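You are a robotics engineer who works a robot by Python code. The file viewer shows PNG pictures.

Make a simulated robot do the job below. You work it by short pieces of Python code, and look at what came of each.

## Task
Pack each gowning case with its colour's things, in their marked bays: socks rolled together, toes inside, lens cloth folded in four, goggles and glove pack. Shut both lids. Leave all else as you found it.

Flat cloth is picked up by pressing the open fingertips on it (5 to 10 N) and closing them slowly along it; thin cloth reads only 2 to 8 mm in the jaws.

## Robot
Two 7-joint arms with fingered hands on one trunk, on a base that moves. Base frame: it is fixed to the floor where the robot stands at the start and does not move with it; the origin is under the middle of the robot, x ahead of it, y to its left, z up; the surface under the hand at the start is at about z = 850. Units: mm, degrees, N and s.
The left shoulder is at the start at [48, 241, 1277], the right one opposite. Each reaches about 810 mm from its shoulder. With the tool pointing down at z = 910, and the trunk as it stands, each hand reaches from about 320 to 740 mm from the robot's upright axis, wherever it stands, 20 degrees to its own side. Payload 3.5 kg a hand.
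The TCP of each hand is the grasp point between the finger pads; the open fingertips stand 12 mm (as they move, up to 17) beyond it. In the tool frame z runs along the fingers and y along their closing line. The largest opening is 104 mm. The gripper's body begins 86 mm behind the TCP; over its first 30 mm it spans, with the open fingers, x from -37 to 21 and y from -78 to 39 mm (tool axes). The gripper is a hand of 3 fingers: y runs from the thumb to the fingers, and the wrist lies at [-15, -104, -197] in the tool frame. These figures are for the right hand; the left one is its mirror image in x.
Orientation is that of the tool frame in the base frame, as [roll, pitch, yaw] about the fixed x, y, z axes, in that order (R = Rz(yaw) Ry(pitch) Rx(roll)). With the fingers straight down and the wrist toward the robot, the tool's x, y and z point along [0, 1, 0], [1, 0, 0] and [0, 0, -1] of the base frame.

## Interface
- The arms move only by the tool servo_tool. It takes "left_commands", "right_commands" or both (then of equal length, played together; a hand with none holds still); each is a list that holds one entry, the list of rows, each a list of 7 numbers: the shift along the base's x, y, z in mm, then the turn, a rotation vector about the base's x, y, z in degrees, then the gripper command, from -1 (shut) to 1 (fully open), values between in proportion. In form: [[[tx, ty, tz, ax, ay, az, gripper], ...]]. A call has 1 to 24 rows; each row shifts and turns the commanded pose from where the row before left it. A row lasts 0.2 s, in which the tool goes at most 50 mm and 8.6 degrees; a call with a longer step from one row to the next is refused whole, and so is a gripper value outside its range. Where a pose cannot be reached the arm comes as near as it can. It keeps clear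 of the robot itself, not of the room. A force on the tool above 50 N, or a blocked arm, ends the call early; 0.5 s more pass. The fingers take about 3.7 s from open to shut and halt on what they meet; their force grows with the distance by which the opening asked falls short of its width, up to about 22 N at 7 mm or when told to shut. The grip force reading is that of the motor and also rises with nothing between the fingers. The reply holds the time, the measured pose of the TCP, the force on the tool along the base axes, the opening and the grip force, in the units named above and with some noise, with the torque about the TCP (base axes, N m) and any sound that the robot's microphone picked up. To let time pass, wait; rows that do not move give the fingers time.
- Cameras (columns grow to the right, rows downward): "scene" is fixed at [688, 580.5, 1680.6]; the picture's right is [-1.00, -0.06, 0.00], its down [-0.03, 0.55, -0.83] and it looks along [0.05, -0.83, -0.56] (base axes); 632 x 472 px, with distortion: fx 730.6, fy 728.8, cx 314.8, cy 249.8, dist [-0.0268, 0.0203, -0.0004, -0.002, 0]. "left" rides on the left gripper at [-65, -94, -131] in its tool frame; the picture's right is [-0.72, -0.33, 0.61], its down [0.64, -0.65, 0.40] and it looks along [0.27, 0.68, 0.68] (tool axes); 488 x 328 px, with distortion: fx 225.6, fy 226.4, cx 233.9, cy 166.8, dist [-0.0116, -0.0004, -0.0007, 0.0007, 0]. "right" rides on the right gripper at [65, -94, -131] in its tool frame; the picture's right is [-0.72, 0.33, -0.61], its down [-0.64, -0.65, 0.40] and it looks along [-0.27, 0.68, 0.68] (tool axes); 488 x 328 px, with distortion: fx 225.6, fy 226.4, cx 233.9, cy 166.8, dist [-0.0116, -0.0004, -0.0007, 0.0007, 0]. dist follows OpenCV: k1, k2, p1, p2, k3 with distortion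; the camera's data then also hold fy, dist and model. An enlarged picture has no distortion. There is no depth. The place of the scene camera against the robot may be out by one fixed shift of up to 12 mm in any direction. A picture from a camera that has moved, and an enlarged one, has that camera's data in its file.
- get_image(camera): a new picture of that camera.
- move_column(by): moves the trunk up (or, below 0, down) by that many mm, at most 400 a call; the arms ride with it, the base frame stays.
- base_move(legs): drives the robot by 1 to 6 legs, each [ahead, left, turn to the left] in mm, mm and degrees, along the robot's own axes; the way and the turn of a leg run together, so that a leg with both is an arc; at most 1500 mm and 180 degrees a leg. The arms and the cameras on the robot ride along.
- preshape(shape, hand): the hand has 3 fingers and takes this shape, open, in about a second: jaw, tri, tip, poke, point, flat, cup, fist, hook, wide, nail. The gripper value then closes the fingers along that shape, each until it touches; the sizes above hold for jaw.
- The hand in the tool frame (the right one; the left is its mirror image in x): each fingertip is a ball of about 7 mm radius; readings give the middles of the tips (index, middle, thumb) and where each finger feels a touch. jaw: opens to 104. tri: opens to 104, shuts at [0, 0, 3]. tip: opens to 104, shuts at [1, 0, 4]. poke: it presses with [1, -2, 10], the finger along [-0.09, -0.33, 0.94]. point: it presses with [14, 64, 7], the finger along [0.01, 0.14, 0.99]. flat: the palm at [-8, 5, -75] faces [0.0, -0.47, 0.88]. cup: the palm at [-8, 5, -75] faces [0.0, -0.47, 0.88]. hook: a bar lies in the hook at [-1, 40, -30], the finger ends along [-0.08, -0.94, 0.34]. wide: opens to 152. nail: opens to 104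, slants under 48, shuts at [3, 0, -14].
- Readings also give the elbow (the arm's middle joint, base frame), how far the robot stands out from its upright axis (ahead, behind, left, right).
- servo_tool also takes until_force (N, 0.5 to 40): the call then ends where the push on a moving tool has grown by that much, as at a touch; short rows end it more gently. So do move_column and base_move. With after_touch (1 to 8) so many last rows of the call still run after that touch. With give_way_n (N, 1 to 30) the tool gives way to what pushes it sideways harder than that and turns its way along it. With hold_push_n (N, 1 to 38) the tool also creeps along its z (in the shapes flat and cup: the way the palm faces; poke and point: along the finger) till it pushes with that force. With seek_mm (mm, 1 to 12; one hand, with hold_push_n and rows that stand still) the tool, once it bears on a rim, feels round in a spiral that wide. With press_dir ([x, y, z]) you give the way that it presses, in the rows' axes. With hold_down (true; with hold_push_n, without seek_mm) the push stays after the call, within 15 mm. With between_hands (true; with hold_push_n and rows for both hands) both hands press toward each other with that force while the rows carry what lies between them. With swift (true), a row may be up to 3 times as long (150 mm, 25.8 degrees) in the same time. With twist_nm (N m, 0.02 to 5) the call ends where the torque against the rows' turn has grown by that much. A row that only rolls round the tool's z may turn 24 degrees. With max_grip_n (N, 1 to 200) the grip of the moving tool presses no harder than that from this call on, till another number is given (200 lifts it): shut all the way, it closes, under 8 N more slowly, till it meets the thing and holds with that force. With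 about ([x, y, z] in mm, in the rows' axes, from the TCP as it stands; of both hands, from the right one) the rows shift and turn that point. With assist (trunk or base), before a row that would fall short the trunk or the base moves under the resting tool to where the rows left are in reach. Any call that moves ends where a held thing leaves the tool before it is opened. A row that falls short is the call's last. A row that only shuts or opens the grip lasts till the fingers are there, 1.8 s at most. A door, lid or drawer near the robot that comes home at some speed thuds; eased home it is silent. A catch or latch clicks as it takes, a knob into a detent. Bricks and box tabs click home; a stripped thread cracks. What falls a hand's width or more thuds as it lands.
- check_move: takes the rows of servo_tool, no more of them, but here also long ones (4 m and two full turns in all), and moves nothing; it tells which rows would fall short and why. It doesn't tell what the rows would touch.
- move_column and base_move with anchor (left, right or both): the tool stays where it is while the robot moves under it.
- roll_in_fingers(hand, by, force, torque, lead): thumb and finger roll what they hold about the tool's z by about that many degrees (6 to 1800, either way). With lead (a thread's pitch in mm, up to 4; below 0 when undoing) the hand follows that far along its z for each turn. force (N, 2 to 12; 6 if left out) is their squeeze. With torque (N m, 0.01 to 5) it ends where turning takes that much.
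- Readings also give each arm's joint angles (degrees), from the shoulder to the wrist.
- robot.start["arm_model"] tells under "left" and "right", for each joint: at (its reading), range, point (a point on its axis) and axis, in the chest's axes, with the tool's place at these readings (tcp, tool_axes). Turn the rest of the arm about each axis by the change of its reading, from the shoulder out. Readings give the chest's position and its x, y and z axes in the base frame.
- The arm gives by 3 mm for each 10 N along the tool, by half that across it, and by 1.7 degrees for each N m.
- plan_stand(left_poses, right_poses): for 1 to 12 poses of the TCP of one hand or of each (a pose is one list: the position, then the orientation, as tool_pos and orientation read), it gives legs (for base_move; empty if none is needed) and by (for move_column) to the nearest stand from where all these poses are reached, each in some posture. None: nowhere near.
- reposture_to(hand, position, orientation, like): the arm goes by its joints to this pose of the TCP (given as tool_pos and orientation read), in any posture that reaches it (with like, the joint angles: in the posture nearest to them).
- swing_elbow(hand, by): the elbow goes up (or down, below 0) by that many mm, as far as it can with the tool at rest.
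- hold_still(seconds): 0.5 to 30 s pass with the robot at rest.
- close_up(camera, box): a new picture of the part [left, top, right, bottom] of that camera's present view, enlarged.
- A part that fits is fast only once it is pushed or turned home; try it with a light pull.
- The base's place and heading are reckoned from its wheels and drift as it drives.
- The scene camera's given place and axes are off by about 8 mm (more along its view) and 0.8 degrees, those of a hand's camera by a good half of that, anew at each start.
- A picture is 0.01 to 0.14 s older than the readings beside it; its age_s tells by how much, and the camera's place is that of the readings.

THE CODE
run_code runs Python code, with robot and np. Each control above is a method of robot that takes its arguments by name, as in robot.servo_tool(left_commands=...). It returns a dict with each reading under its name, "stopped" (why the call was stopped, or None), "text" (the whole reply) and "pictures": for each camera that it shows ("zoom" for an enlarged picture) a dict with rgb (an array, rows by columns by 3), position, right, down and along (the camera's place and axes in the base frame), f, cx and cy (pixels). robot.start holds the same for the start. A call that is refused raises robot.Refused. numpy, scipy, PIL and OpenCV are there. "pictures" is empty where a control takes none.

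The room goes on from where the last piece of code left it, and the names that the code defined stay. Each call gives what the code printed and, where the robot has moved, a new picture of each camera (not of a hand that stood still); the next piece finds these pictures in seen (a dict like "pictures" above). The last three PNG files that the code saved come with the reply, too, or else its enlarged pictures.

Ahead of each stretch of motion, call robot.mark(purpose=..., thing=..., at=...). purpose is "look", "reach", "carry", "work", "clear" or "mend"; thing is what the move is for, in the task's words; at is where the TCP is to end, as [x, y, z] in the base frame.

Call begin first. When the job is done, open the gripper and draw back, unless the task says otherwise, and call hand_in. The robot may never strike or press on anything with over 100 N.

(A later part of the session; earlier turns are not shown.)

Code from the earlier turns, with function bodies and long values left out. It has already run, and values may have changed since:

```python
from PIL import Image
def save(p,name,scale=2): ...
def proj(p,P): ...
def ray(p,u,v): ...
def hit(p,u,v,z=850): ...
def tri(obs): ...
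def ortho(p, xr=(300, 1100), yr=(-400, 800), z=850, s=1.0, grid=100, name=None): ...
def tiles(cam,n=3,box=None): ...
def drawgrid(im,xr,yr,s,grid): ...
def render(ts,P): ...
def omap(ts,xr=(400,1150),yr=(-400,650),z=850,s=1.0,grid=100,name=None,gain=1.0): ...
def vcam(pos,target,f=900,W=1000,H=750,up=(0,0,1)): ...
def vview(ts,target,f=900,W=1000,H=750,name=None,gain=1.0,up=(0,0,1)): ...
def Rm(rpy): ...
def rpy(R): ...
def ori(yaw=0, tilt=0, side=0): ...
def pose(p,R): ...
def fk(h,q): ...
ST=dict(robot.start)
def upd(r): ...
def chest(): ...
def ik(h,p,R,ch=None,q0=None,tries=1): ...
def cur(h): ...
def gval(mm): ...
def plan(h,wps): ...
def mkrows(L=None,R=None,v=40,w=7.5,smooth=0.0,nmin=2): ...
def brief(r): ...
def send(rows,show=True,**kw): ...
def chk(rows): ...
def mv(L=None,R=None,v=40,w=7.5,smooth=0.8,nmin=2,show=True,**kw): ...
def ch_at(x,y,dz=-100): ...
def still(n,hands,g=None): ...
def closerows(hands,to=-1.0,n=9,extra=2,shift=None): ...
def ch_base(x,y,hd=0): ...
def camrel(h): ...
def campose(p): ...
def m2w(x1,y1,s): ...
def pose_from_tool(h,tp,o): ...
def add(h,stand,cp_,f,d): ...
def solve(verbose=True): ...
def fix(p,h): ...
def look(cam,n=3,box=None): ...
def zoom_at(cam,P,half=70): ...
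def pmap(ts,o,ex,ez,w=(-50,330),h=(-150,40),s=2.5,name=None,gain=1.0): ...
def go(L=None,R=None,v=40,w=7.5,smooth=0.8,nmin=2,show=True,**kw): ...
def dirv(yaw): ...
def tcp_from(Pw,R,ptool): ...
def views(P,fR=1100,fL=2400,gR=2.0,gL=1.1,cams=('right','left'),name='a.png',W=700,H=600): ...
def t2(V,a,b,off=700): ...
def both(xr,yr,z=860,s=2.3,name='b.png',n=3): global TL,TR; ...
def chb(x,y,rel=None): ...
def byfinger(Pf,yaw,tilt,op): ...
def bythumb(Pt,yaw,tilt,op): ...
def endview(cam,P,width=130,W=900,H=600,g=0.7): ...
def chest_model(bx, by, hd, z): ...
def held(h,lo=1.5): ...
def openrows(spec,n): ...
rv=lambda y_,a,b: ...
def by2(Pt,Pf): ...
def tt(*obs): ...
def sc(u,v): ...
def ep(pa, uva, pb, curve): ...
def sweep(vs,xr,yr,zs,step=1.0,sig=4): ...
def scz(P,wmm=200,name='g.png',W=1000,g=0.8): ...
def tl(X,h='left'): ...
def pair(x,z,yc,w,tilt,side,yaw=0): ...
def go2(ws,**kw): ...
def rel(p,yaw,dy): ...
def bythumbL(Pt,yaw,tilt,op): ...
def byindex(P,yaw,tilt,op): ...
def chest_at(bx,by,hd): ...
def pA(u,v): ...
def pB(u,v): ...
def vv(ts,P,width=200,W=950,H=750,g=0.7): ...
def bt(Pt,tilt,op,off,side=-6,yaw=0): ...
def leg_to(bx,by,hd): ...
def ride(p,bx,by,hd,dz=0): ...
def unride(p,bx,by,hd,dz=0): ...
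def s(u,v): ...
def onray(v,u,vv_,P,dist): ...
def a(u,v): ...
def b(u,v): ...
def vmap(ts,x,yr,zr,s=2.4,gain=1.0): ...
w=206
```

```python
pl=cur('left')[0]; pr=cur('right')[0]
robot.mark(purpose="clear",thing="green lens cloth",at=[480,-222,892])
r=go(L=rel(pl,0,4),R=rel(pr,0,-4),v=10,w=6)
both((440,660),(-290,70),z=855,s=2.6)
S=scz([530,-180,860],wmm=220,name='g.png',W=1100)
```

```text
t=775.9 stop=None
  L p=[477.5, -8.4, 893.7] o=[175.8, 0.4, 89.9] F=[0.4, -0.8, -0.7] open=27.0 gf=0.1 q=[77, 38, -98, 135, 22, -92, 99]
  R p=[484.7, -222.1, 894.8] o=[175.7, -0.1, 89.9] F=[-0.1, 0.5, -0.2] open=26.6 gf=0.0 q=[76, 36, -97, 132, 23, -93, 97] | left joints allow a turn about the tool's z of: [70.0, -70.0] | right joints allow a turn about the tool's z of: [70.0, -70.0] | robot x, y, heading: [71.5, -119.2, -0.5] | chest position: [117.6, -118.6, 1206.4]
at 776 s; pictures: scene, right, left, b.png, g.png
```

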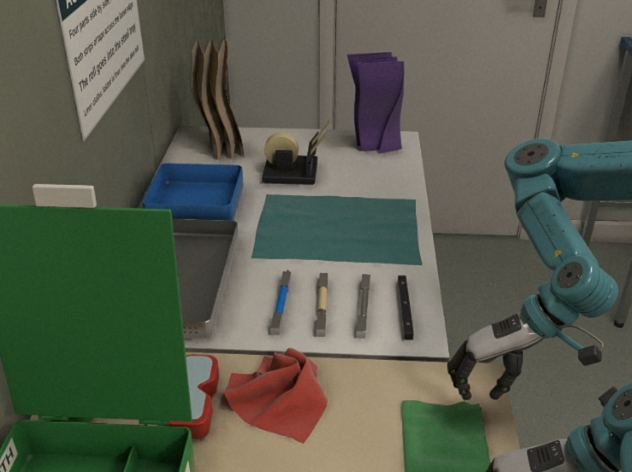

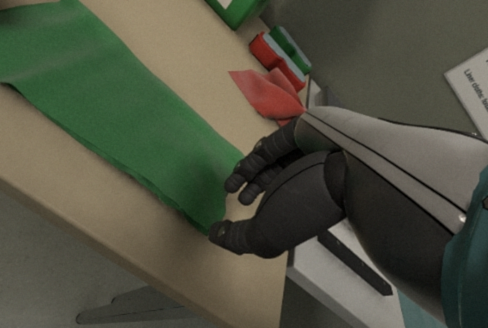

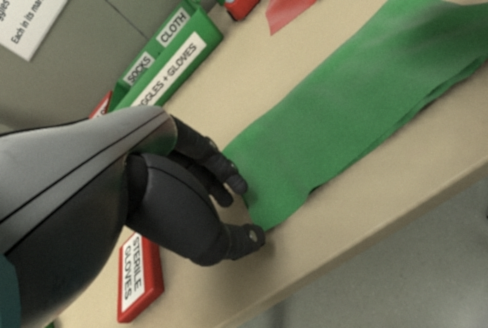

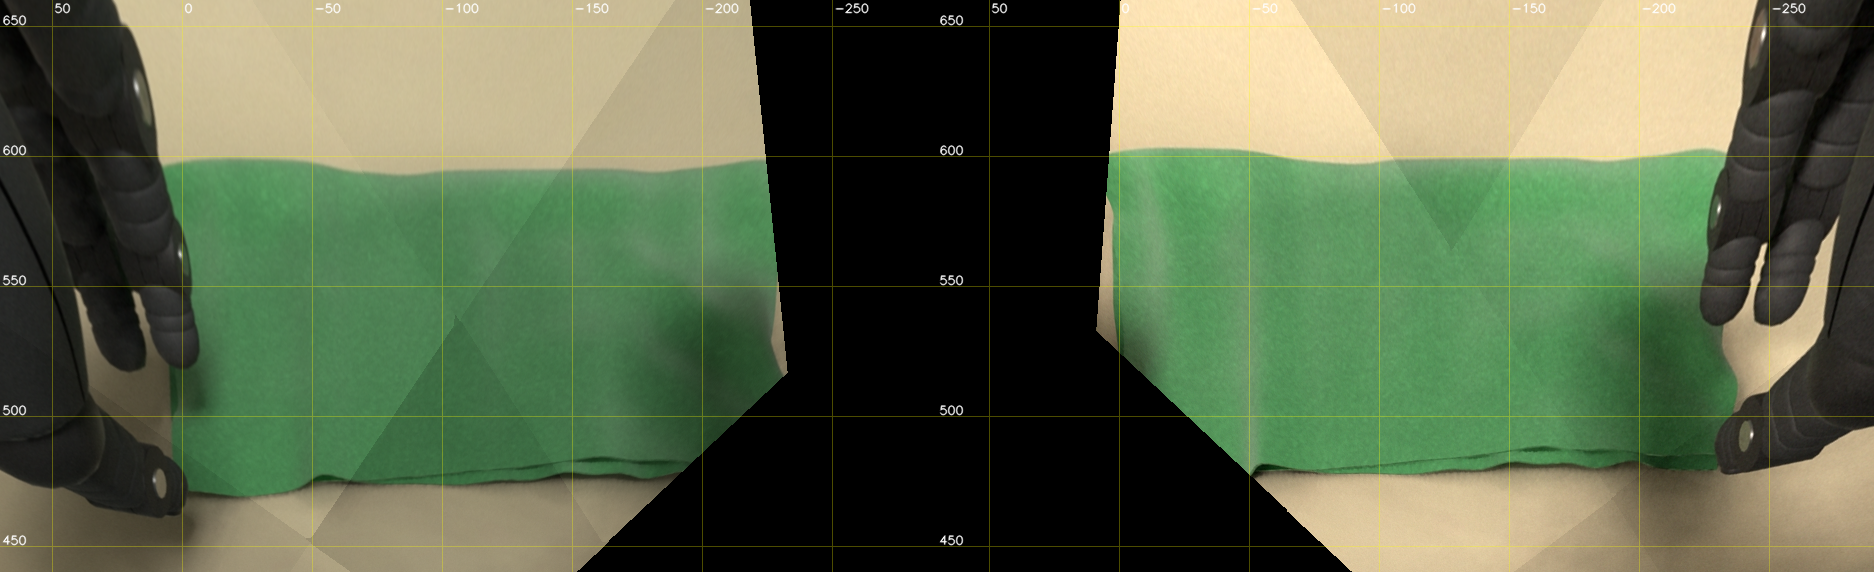

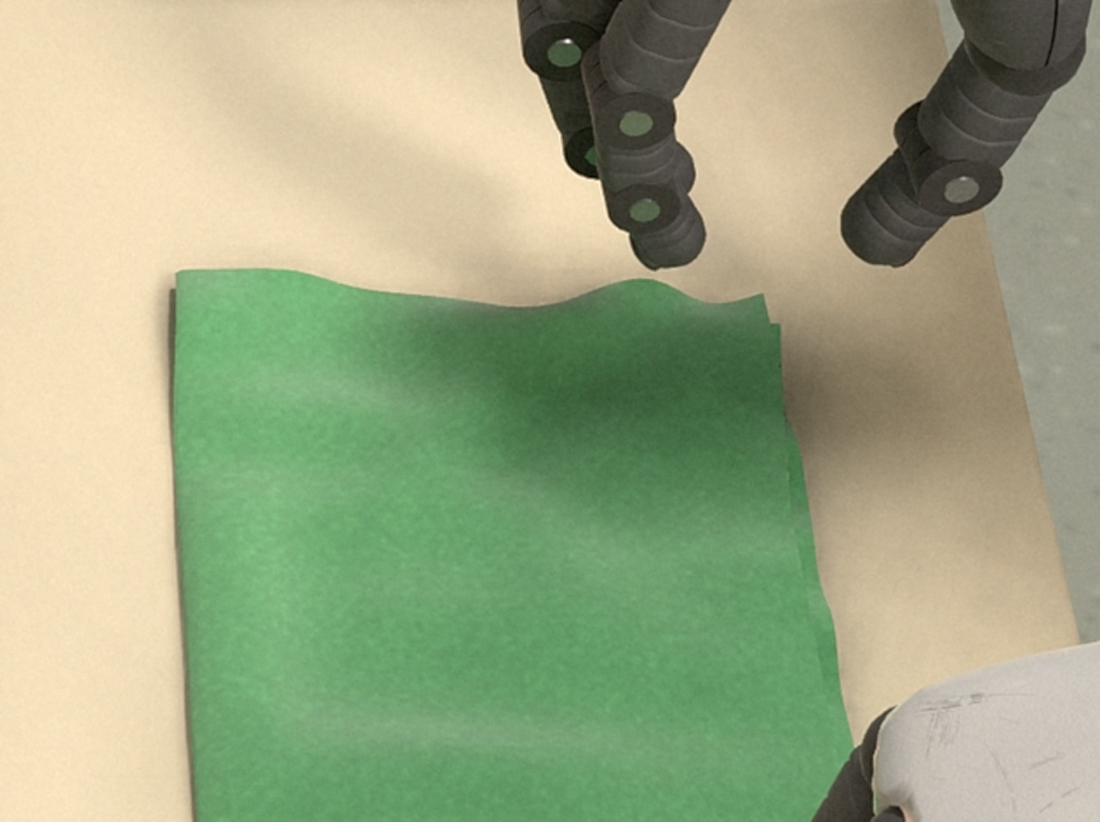

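```python
Rr=ori(90,2)
robot.mark(purpose="reach",thing="green lens cloth",at=[521,-216,862])
r=go(R=[([505,-222,915],ori(45,3),34),([521,-216,895],Rr,34),([521,-216,872],Rr,34)],L=[([490,20,935],ori(-8,6),27),([510,60,965],ori(-16,8),27),([520,80,975],ori(-20,8),27)],v=24,w=8)
TR=look('right',3); omap(TR,xr=(450,630),yr=(-290,-110),z=852,s=5,grid=50,gain=1.8,name='b.png')
p,R=cur('right'); print([ (p+R.apply(t)).round(1) for t in ST['right_fingertips']])
```

```text
t=779.1 stop=None
  L p=[520.8, 80.2, 975.4] o=[172.1, -0.1, 70.1] F=[-0.2, -0.8, -0.8] open=27.1 gf=0.1 q=[92, 67, -95, 136, 41, -58, 63]
  R p=[521.2, -215.6, 871.7] o=[178.1, 0.0, 179.7] F=[-0.1, 0.7, 0.4] open=33.0 gf=0.1 q=[90, 40, -106, 98, 111, -39, -48] | left joints allow a turn about the tool's z of: [220.0, -110.0] | right joints allow a turn about the tool's z of: [10.0, -150.0] | robot x, y, heading: [71.5, -119.2, -0.5] | chest position: [118.0, -118.7, 1205.6]
[array([ 515.3, -191.1,  868. ]), array([ 532. , -192.4,  868. ]), array([ 521.3, -241. ,  867.7])]
at 779 s; pictures: scene, right, left, b.png
```

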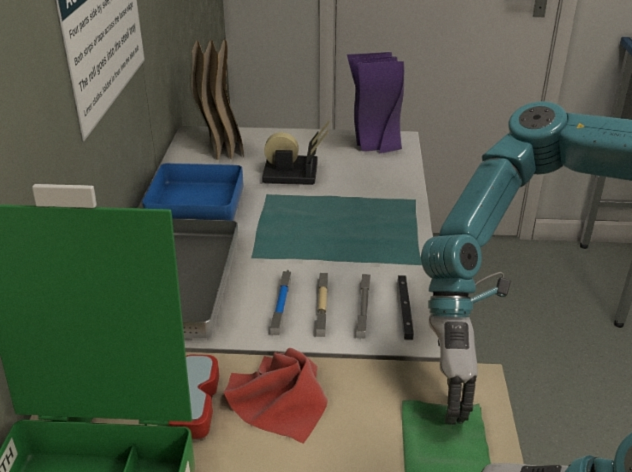

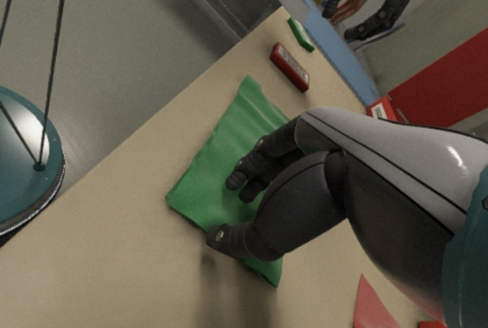

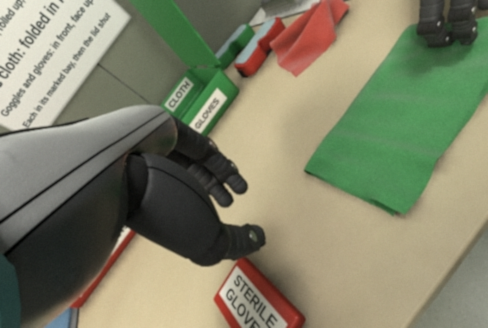

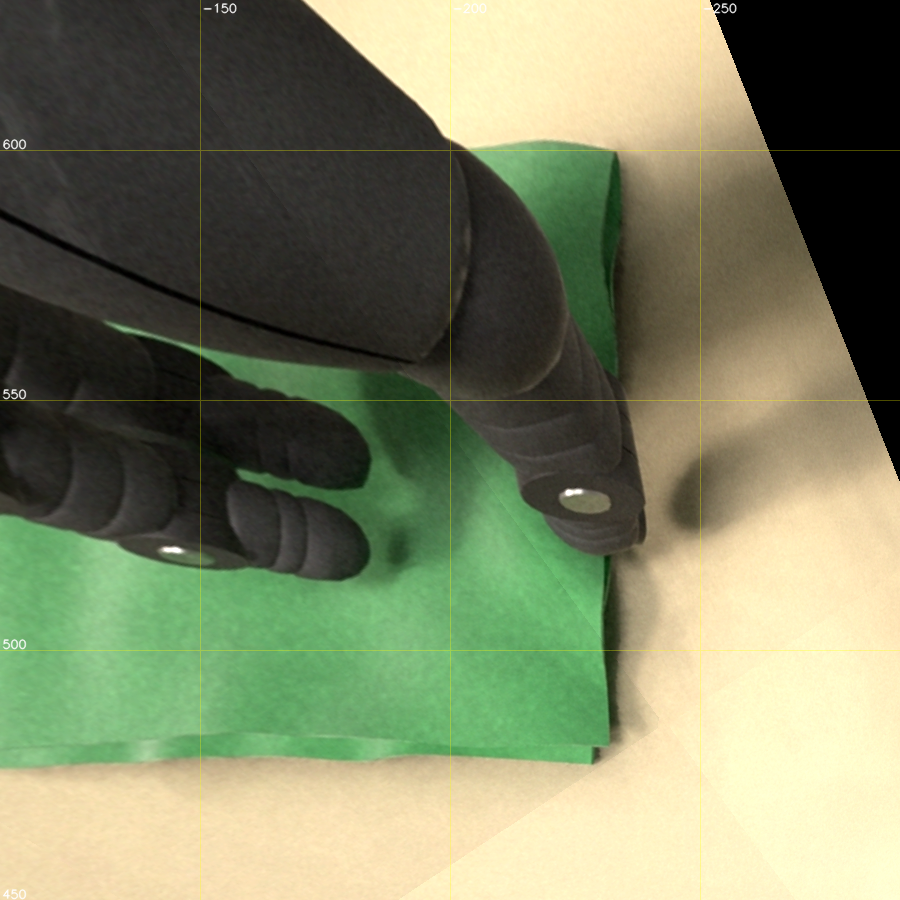

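```python
robot.mark(purpose="reach",thing="green lens cloth",at=[521,-203,861])
r=go(R=[([521,-216,863],Rr,None)],v=8,show=False)
r=send(still(4,['right']),hold_push_n=6,press_dir=[0,0,-1])
r=send(closerows(['right'],to=-1.0,n=8,extra=2,shift={'right':[0,13,0]}),hold_push_n=6,press_dir=[0,0,-1],max_grip_n=16)
p=cur('right')[0]
A=endview('right',p,width=130,W=1000,H=800,g=0.7); S=scz(p,wmm=150,name=None,W=1000)
im=np.zeros((800,2000,3),np.uint8); im[:,:1000]=A['rgb']; im[:S['rgb'].shape[0],1000:]=S['rgb']; Image.fromarray(im).save('a.png')
```

```text
t=781.1 stop=None
  L p=[520.2, 80.4, 975.0] o=[172.1, -0.1, 70.2] F=[-0.1, -0.9, -0.7] open=27.1 gf=0.0 q=[92, 67, -95, 136, 41, -58, 63]
  R p=[521.3, -216.3, 862.6] o=[178.3, 0.0, -179.8] F=[-1.4, -0.6, 6.3] open=33.8 gf=0.0 q=[89, 39, -106, 96, 111, -39, -50] | left_mean force: [-0.16, -0.9, -0.81] | right_mean force: [-0.95, -0.55, 4.9] | right_touch: [-, -, [4.0, -27.3, 12.6]] | right joints allow a turn about the tool's z of: [10.0, -150.0] | robot x, y, heading: [71.5, -119.2, -0.5] | chest position: [117.4, -118.6, 1205.7]
t=783.4 stop=None
  L p=[520.3, 80.4, 975.0] o=[172.1, -0.1, 70.2] F=[-0.1, -1.1, -1.0] open=27.1 gf=0.0 q=[92, 67, -95, 136, 41, -58, 63]
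  R p=[521.8, -203.2, 860.9] o=[178.0, 0.1, -179.8] F=[0.1, -0.5, 6.4] open=7.8 gf=15.9 q=[88, 38, -106, 96, 110, -38, -48] | left_mean force: [-0.15, -0.89, -0.88] | right_mean force: [0.06, -0.51, 6.94] | right joints allow a turn about the tool's z of: [10.0, -140.0] | robot x, y, heading: [71.5, -119.2, -0.5] | chest position: [117.6, -118.6, 1205.6]
at 783 s; pictures: scene, right, a.png
```

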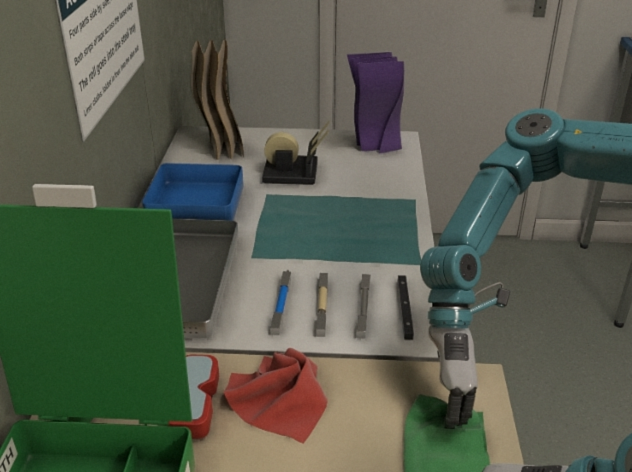

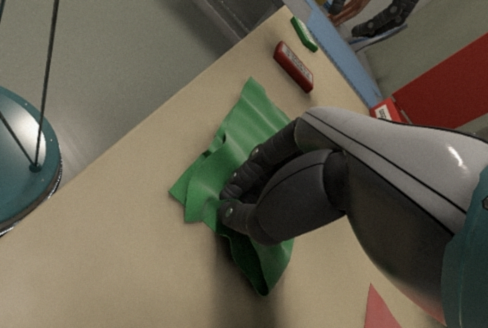

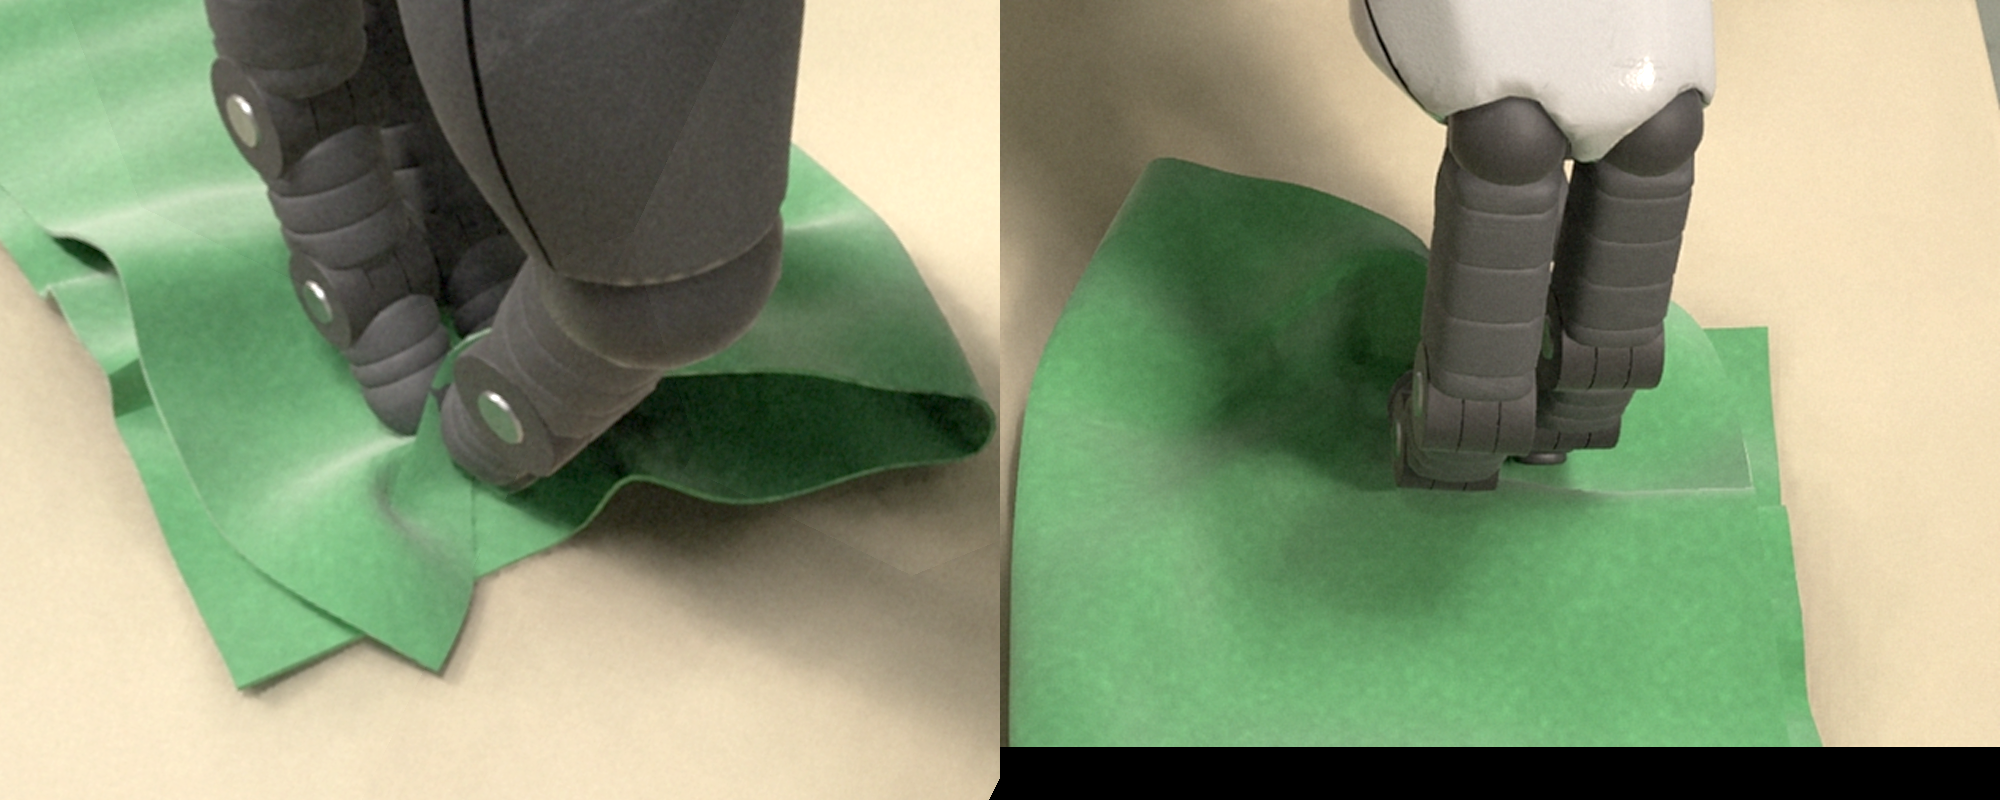

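```python
robot.mark(purpose="carry",thing="green lens cloth",at=[521,-200,890])
r=go(R=[([521.5,-200,892],Rr,None)],v=10)
p=cur('right')[0]
A=endview('right',p-[0,0,12],width=140,W=1100,H=850,g=0.7); Image.fromarray(A['rgb']).save('a.png')
```

```text
t=784.9 stop=None
  L p=[520.5, 80.4, 975.0] o=[172.1, -0.1, 70.2] F=[-0.5, -0.8, -0.8] open=27.1 gf=0.1 q=[92, 67, -95, 136, 41, -58, 63]
  R p=[520.9, -200.3, 889.8] o=[178.2, 0.0, -179.8] F=[0.2, 0.5, -1.3] open=4.0 gf=16.2 q=[92, 38, -105, 99, 110, -40, -45] | right joints allow a turn about the tool's z of: [10.0, -150.0] | robot x, y, heading: [71.5, -119.2, -0.5] | chest position: [117.9, -118.6, 1205.6]
at 785 s; pictures: scene, right, a.png
```

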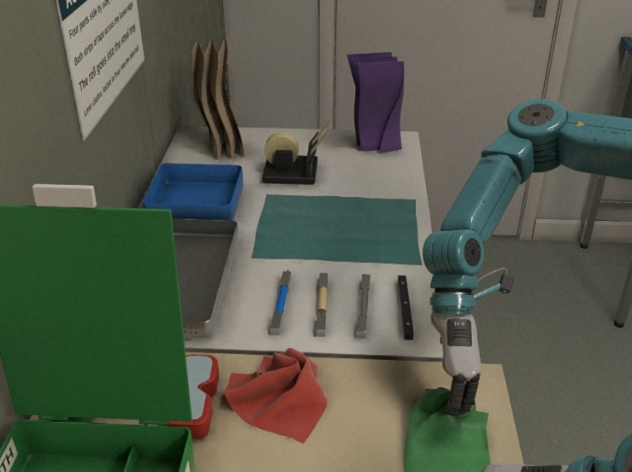

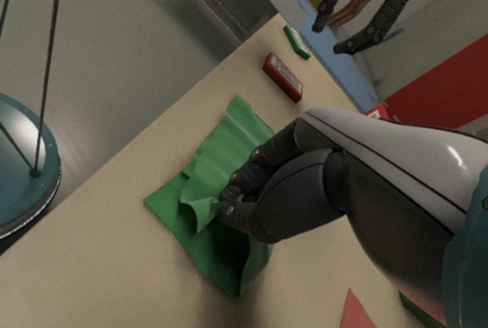

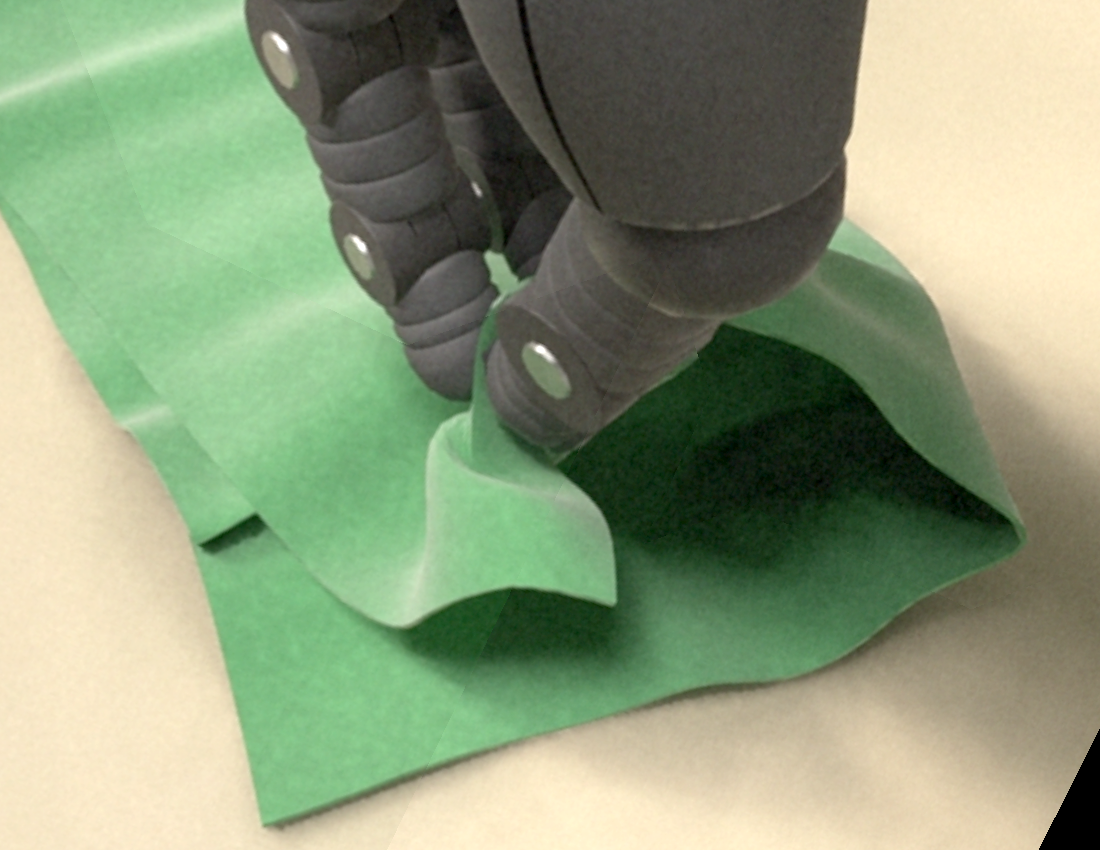

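```python
robot.mark(purpose="mend",thing="green lens cloth",at=[521,-232,893])
r=go(R=[([521,-211,878],ori(90,15),None)]+rel([521,-210],90,0),v=10,w=6)
TR=look('right',3); TL=look('left',3)
Image.fromarray(np.hstack([omap(TR,xr=(440,640),yr=(-290,50),z=853,s=2.7,grid=50,gain=1.7),omap(TL,xr=(440,640),yr=(-290,50),z=853,s=2.7,grid=50)])).save('b.png')
S=scz([530,-180,860],wmm=220,name='g.png',W=1100)
```

```text
t=787.7 stop=None
  L p=[520.5, 80.7, 974.9] o=[172.1, -0.1, 70.2] F=[0.0, -1.2, -0.8] open=27.1 gf=0.1 q=[92, 67, -95, 136, 41, -58, 63]
  R p=[521.3, -231.1, 893.8] o=[175.9, 0.2, 179.8] F=[0.4, 0.9, 0.0] open=26.8 gf=0.2 q=[90, 45, -102, 100, 114, -42, -51] | right joints allow a turn about the tool's z of: [20.0, -150.0] | robot x, y, heading: [71.5, -119.2, -0.5] | chest position: [118.1, -118.6, 1205.1]
at 788 s; pictures: scene, right, b.png, g.png
```

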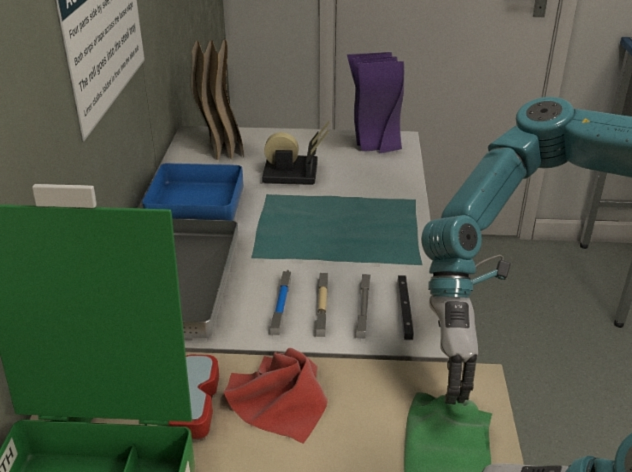

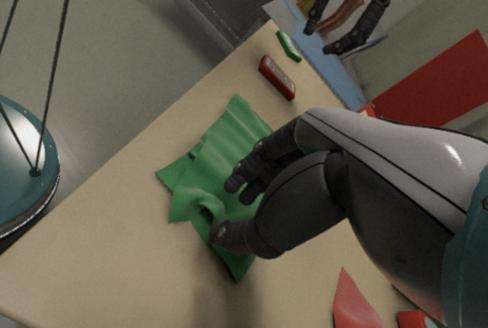

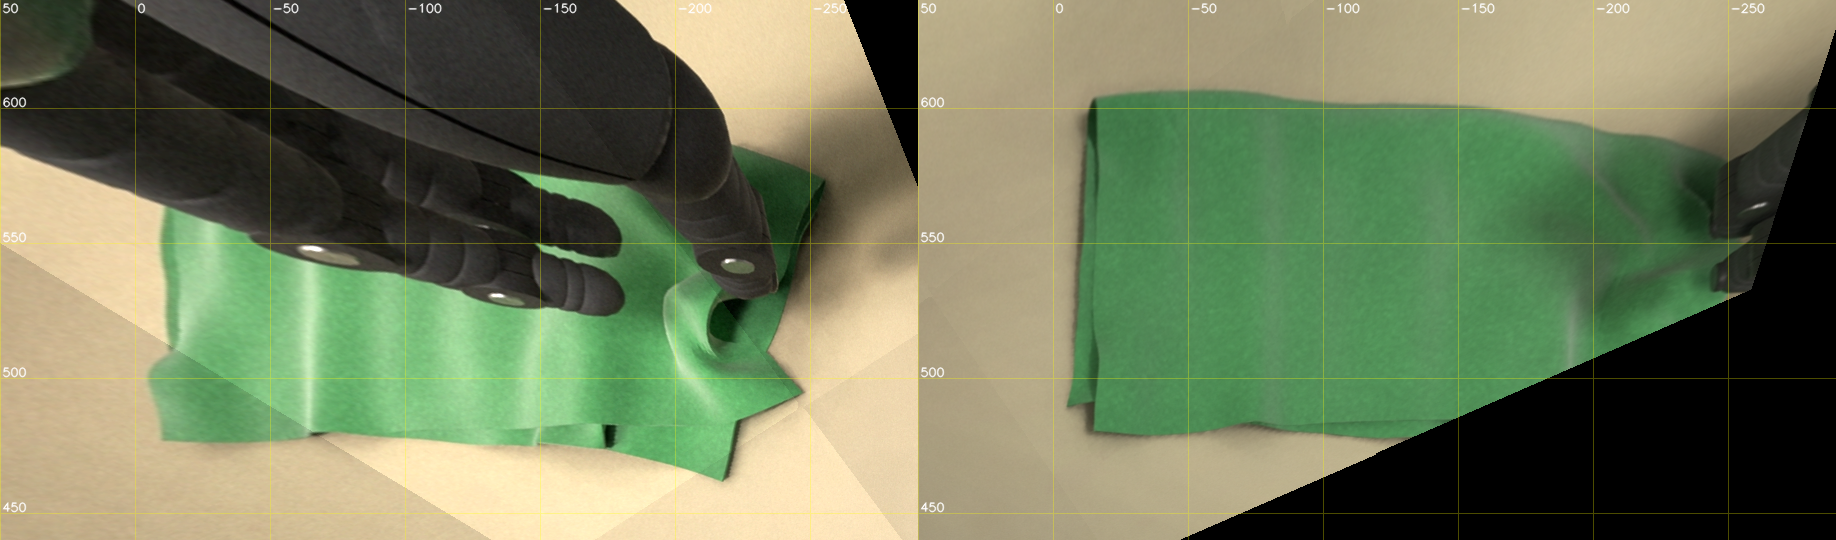

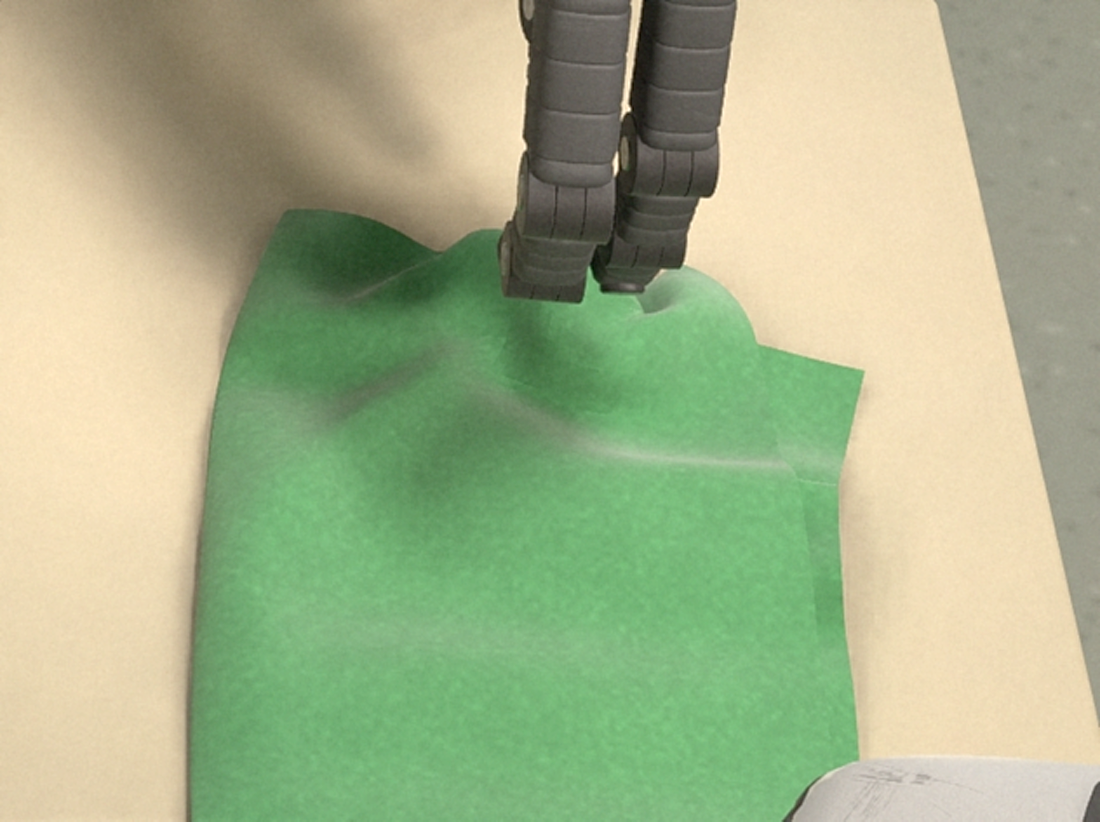

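```python
Rr=ori(90,-2)
robot.mark(purpose="reach",thing="green lens cloth",at=[541,-82,861])
r=go(R=[([532,-150,905],ori(90,0),56),([541,-59,890],Rr,56),([541,-59,865],Rr,56)],L=[([530,120,985],ori(-28,9),27),([540,160,995],ori(-35,10),27),([545,170,1000],ori(-38,10),27)],v=26)
r=send(still(4,['right']),hold_push_n=7,press_dir=[0,0,-1])
r=send(closerows(['right'],to=-1.0,n=11,extra=2,shift={'right':[0,-23,0]}),hold_push_n=7,press_dir=[0,0,-1],max_grip_n=14)
p=cur('right')[0]
A=endview('right',p,width=160,W=1000,H=800,g=0.7); B=endview('left',p,width=170,W=1000,H=800,g=0.7)
Image.fromarray(np.hstack([A['rgb'],B['rgb']])).save('a.png')
```

```text
t=790.4 stop=None
  L p=[544.2, 169.8, 999.6] o=[169.7, -0.3, 52.0] F=[-0.1, -1.3, -1.0] open=27.1 gf=0.0 q=[96, 82, -95, 120, 86, -38, 0]
  R p=[540.7, -58.6, 865.1] o=[-177.9, 0.0, 179.9] F=[0.0, 0.3, 0.2] open=54.1 gf=0.0 q=[90, 10, -106, 78, 105, -39, -32] | left joints allow a turn about the tool's z of: [180.0, -150.0] | right joints allow a turn about the tool's z of: [10.0, -50.0] | robot x, y, heading: [71.5, -119.2, -0.5] | chest position: [118.1, -118.6, 1204.8]
t=791.7 stop=None
  L p=[543.9, 169.6, 999.7] o=[169.7, -0.3, 52.0] F=[0.0, -0.8, -1.2] open=27.1 gf=0.0 q=[96, 82, -95, 120, 86, -38, 0]
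  R p=[541.0, -57.7, 863.4] o=[-178.4, 0.1, -180.0] F=[-0.5, -0.5, 6.4] open=55.4 gf=0.1 q=[90, 10, -106, 78, 105, -39, -33] | left_mean force: [-0.06, -1.05, -1.02] | right_mean force: [-0.27, -0.4, 5.29] | right joints allow a turn about the tool's z of: [10.0, -50.0] | robot x, y, heading: [71.5, -119.2, -0.5] | chest position: [117.7, -118.7, 1204.8]
t=794.6 stop=None
  L p=[543.8, 169.9, 999.7] o=[169.7, -0.3, 52.0] F=[0.0, -1.4, -1.4] open=27.1 gf=0.1 q=[96, 82, -95, 120, 86, -38, 0]
  R p=[541.2, -80.4, 862.0] o=[-178.3, 0.0, 179.8] F=[0.4, 1.9, 8.6] open=10.5 gf=14.4 q=[89, 14, -106, 81, 105, -39, -33] | left_mean force: [0.06, -1.23, -1.16] | right_mean force: [-0.25, 2.11, 8.74] | right joints allow a turn about the tool's z of: [10.0, -60.0] | robot x, y, heading: [71.5, -119.2, -0.5] | chest position: [117.7, -118.5, 1204.8]
at 795 s; pictures: scene, right, left, a.png
```

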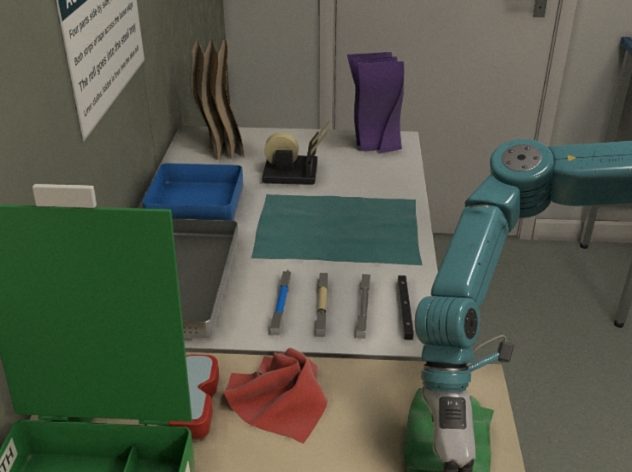

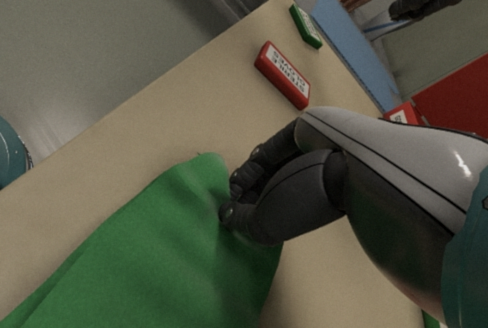

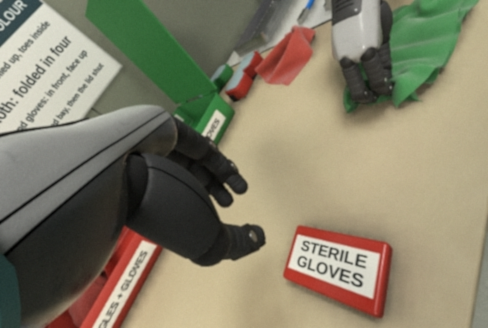

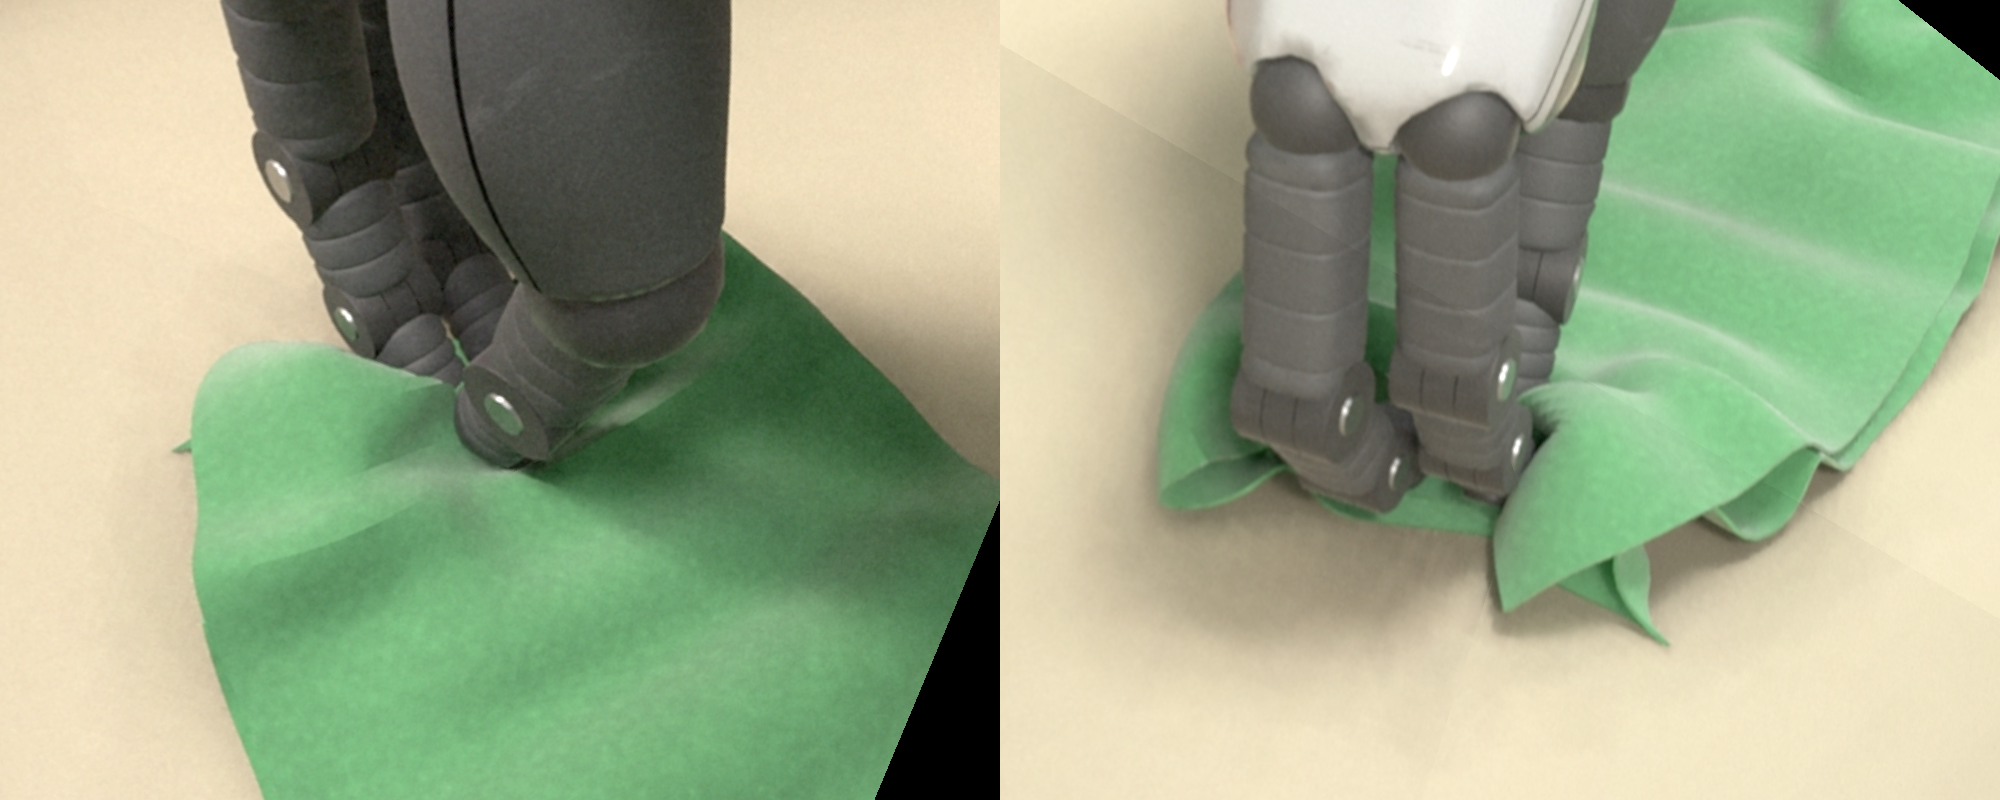

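```python
robot.mark(purpose="carry",thing="green lens cloth",at=[541,-100,910])
r=go(R=[([541,-84,885],Rr,None),([541,-100,915],Rr,None)],v=12)
p=cur('right')[0]
A=endview('right',p-[0,0,15],width=170,W=1000,H=800,g=0.7); B=endview('left',p-[0,0,15],width=190,W=1000,H=800,g=0.7)
Image.fromarray(np.hstack([A['rgb'],B['rgb']])).save('a.png')
```

```text
t=796.3 stop=None
  L p=[544.2, 169.9, 999.6] o=[169.7, -0.3, 52.0] F=[0.1, -1.3, -0.7] open=27.1 gf=0.0 q=[96, 82, -95, 120, 86, -38, 0]
  R p=[540.3, -101.9, 911.0] o=[-177.7, -0.1, -179.8] F=[-0.4, 0.7, -0.4] open=6.9 gf=13.8 q=[94, 19, -103, 87, 106, -44, -31] | right joints allow a turn about the tool's z of: [10.0, -80.0] | robot x, y, heading: [71.5, -119.2, -0.5] | chest position: [118.2, -118.6, 1204.8]
at 796 s; pictures: scene, right, a.png
```

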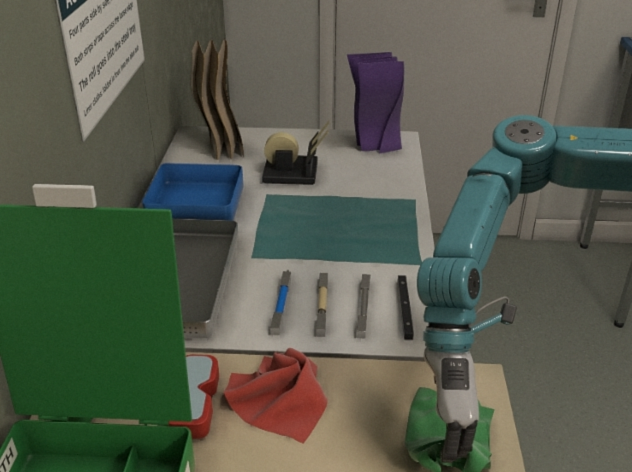

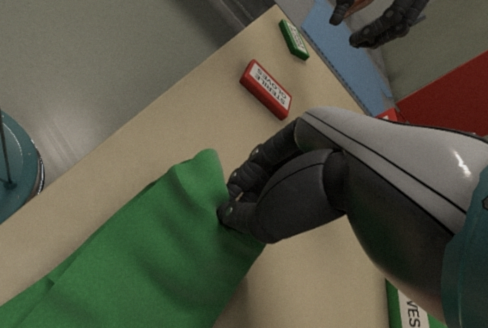

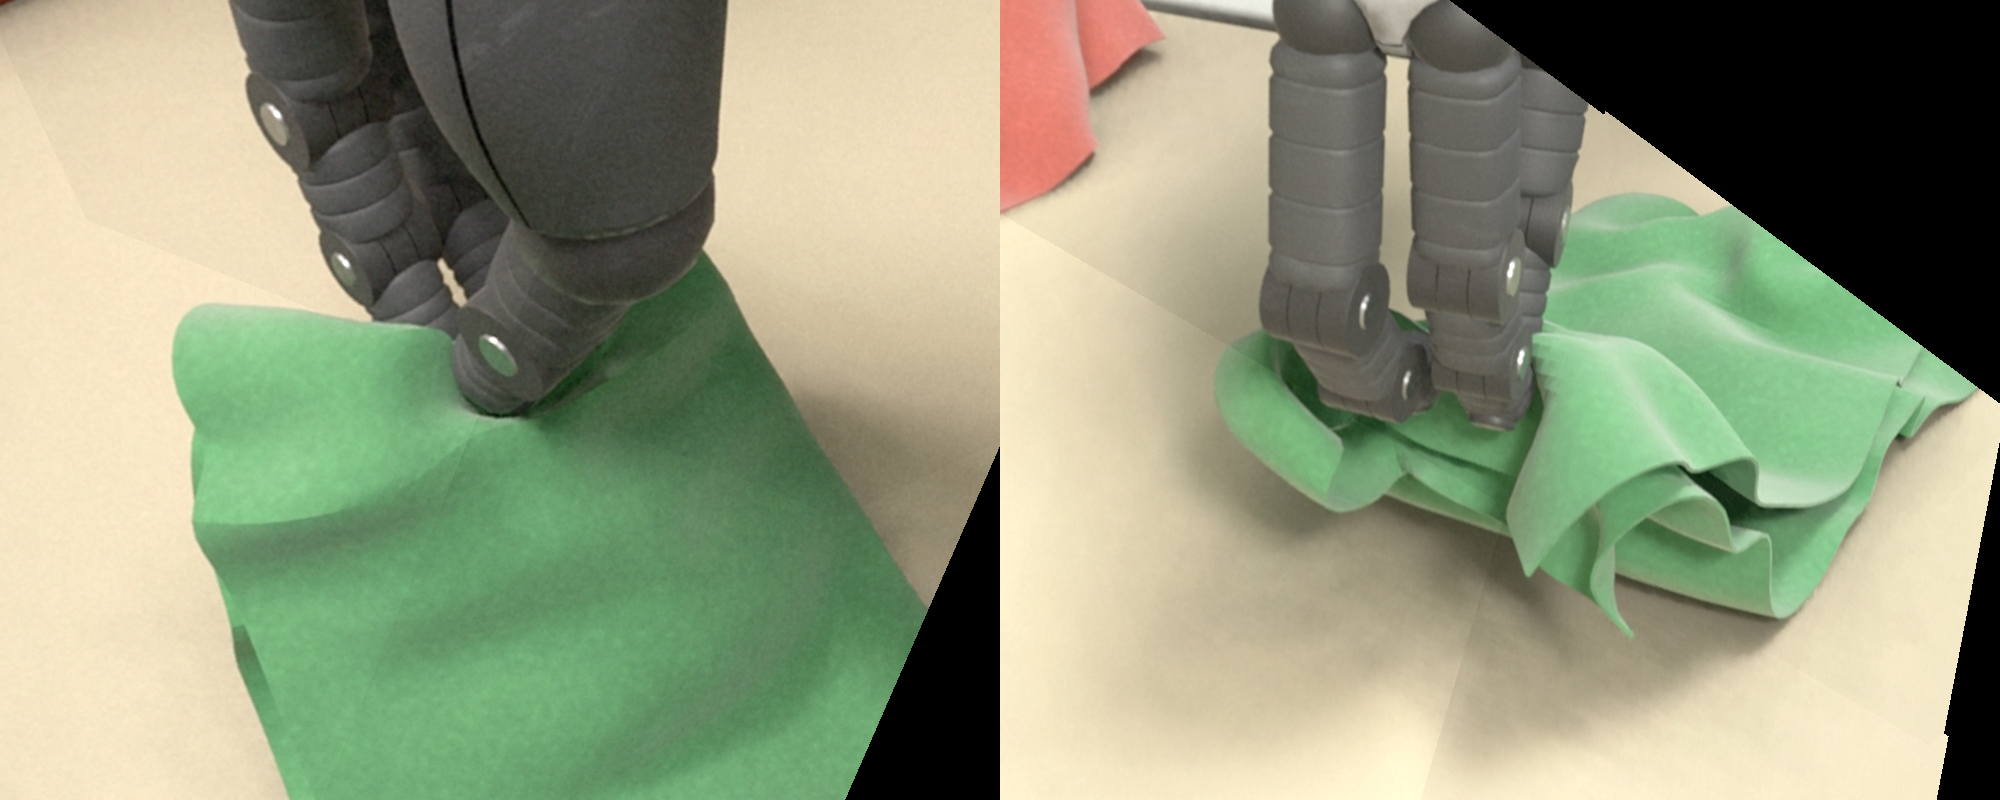

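```python
robot.mark(purpose="carry",thing="green lens cloth",at=[540,-160,1080])
r=go(R=[([541,-160,1000],Rr,None),([541,-170,1072],ori(80,-2),None),([540,-160,1080],ori(0,-4),None)],v=24,w=7)
held('right',2)
p=cur('right')[0]
B=endview('left',p-[0,0,95],width=300,W=900,H=900,g=0.7); S=scz(p-[0,0,100],wmm=330,name=None,W=1100)
im=np.zeros((900,2000,3),np.uint8); im[:,:900]=B['rgb']; im[:S['rgb'].shape[0],900:]=S['rgb']; Image.fromarray(im).save('a.png')
```

```text
t=800.8 stop=None
  L p=[544.3, 169.6, 999.7] o=[169.8, -0.3, 52.0] F=[-0.4, -1.0, -1.3] open=27.1 gf=0.1 q=[96, 82, -95, 120, 86, -38, 0]
  R p=[540.1, -159.8, 1079.8] o=[-176.1, 0.0, 89.8] F=[0.3, 0.0, 0.3] open=6.6 gf=14.0 q=[134, 18, -114, 112, 84, -66, 93] | right joints allow a turn about the tool's z of: [130.0, -170.0] | robot x, y, heading: [71.5, -119.2, -0.5] | chest position: [118.1, -118.8, 1205.0]
at 801 s; pictures: scene, right, a.png
```

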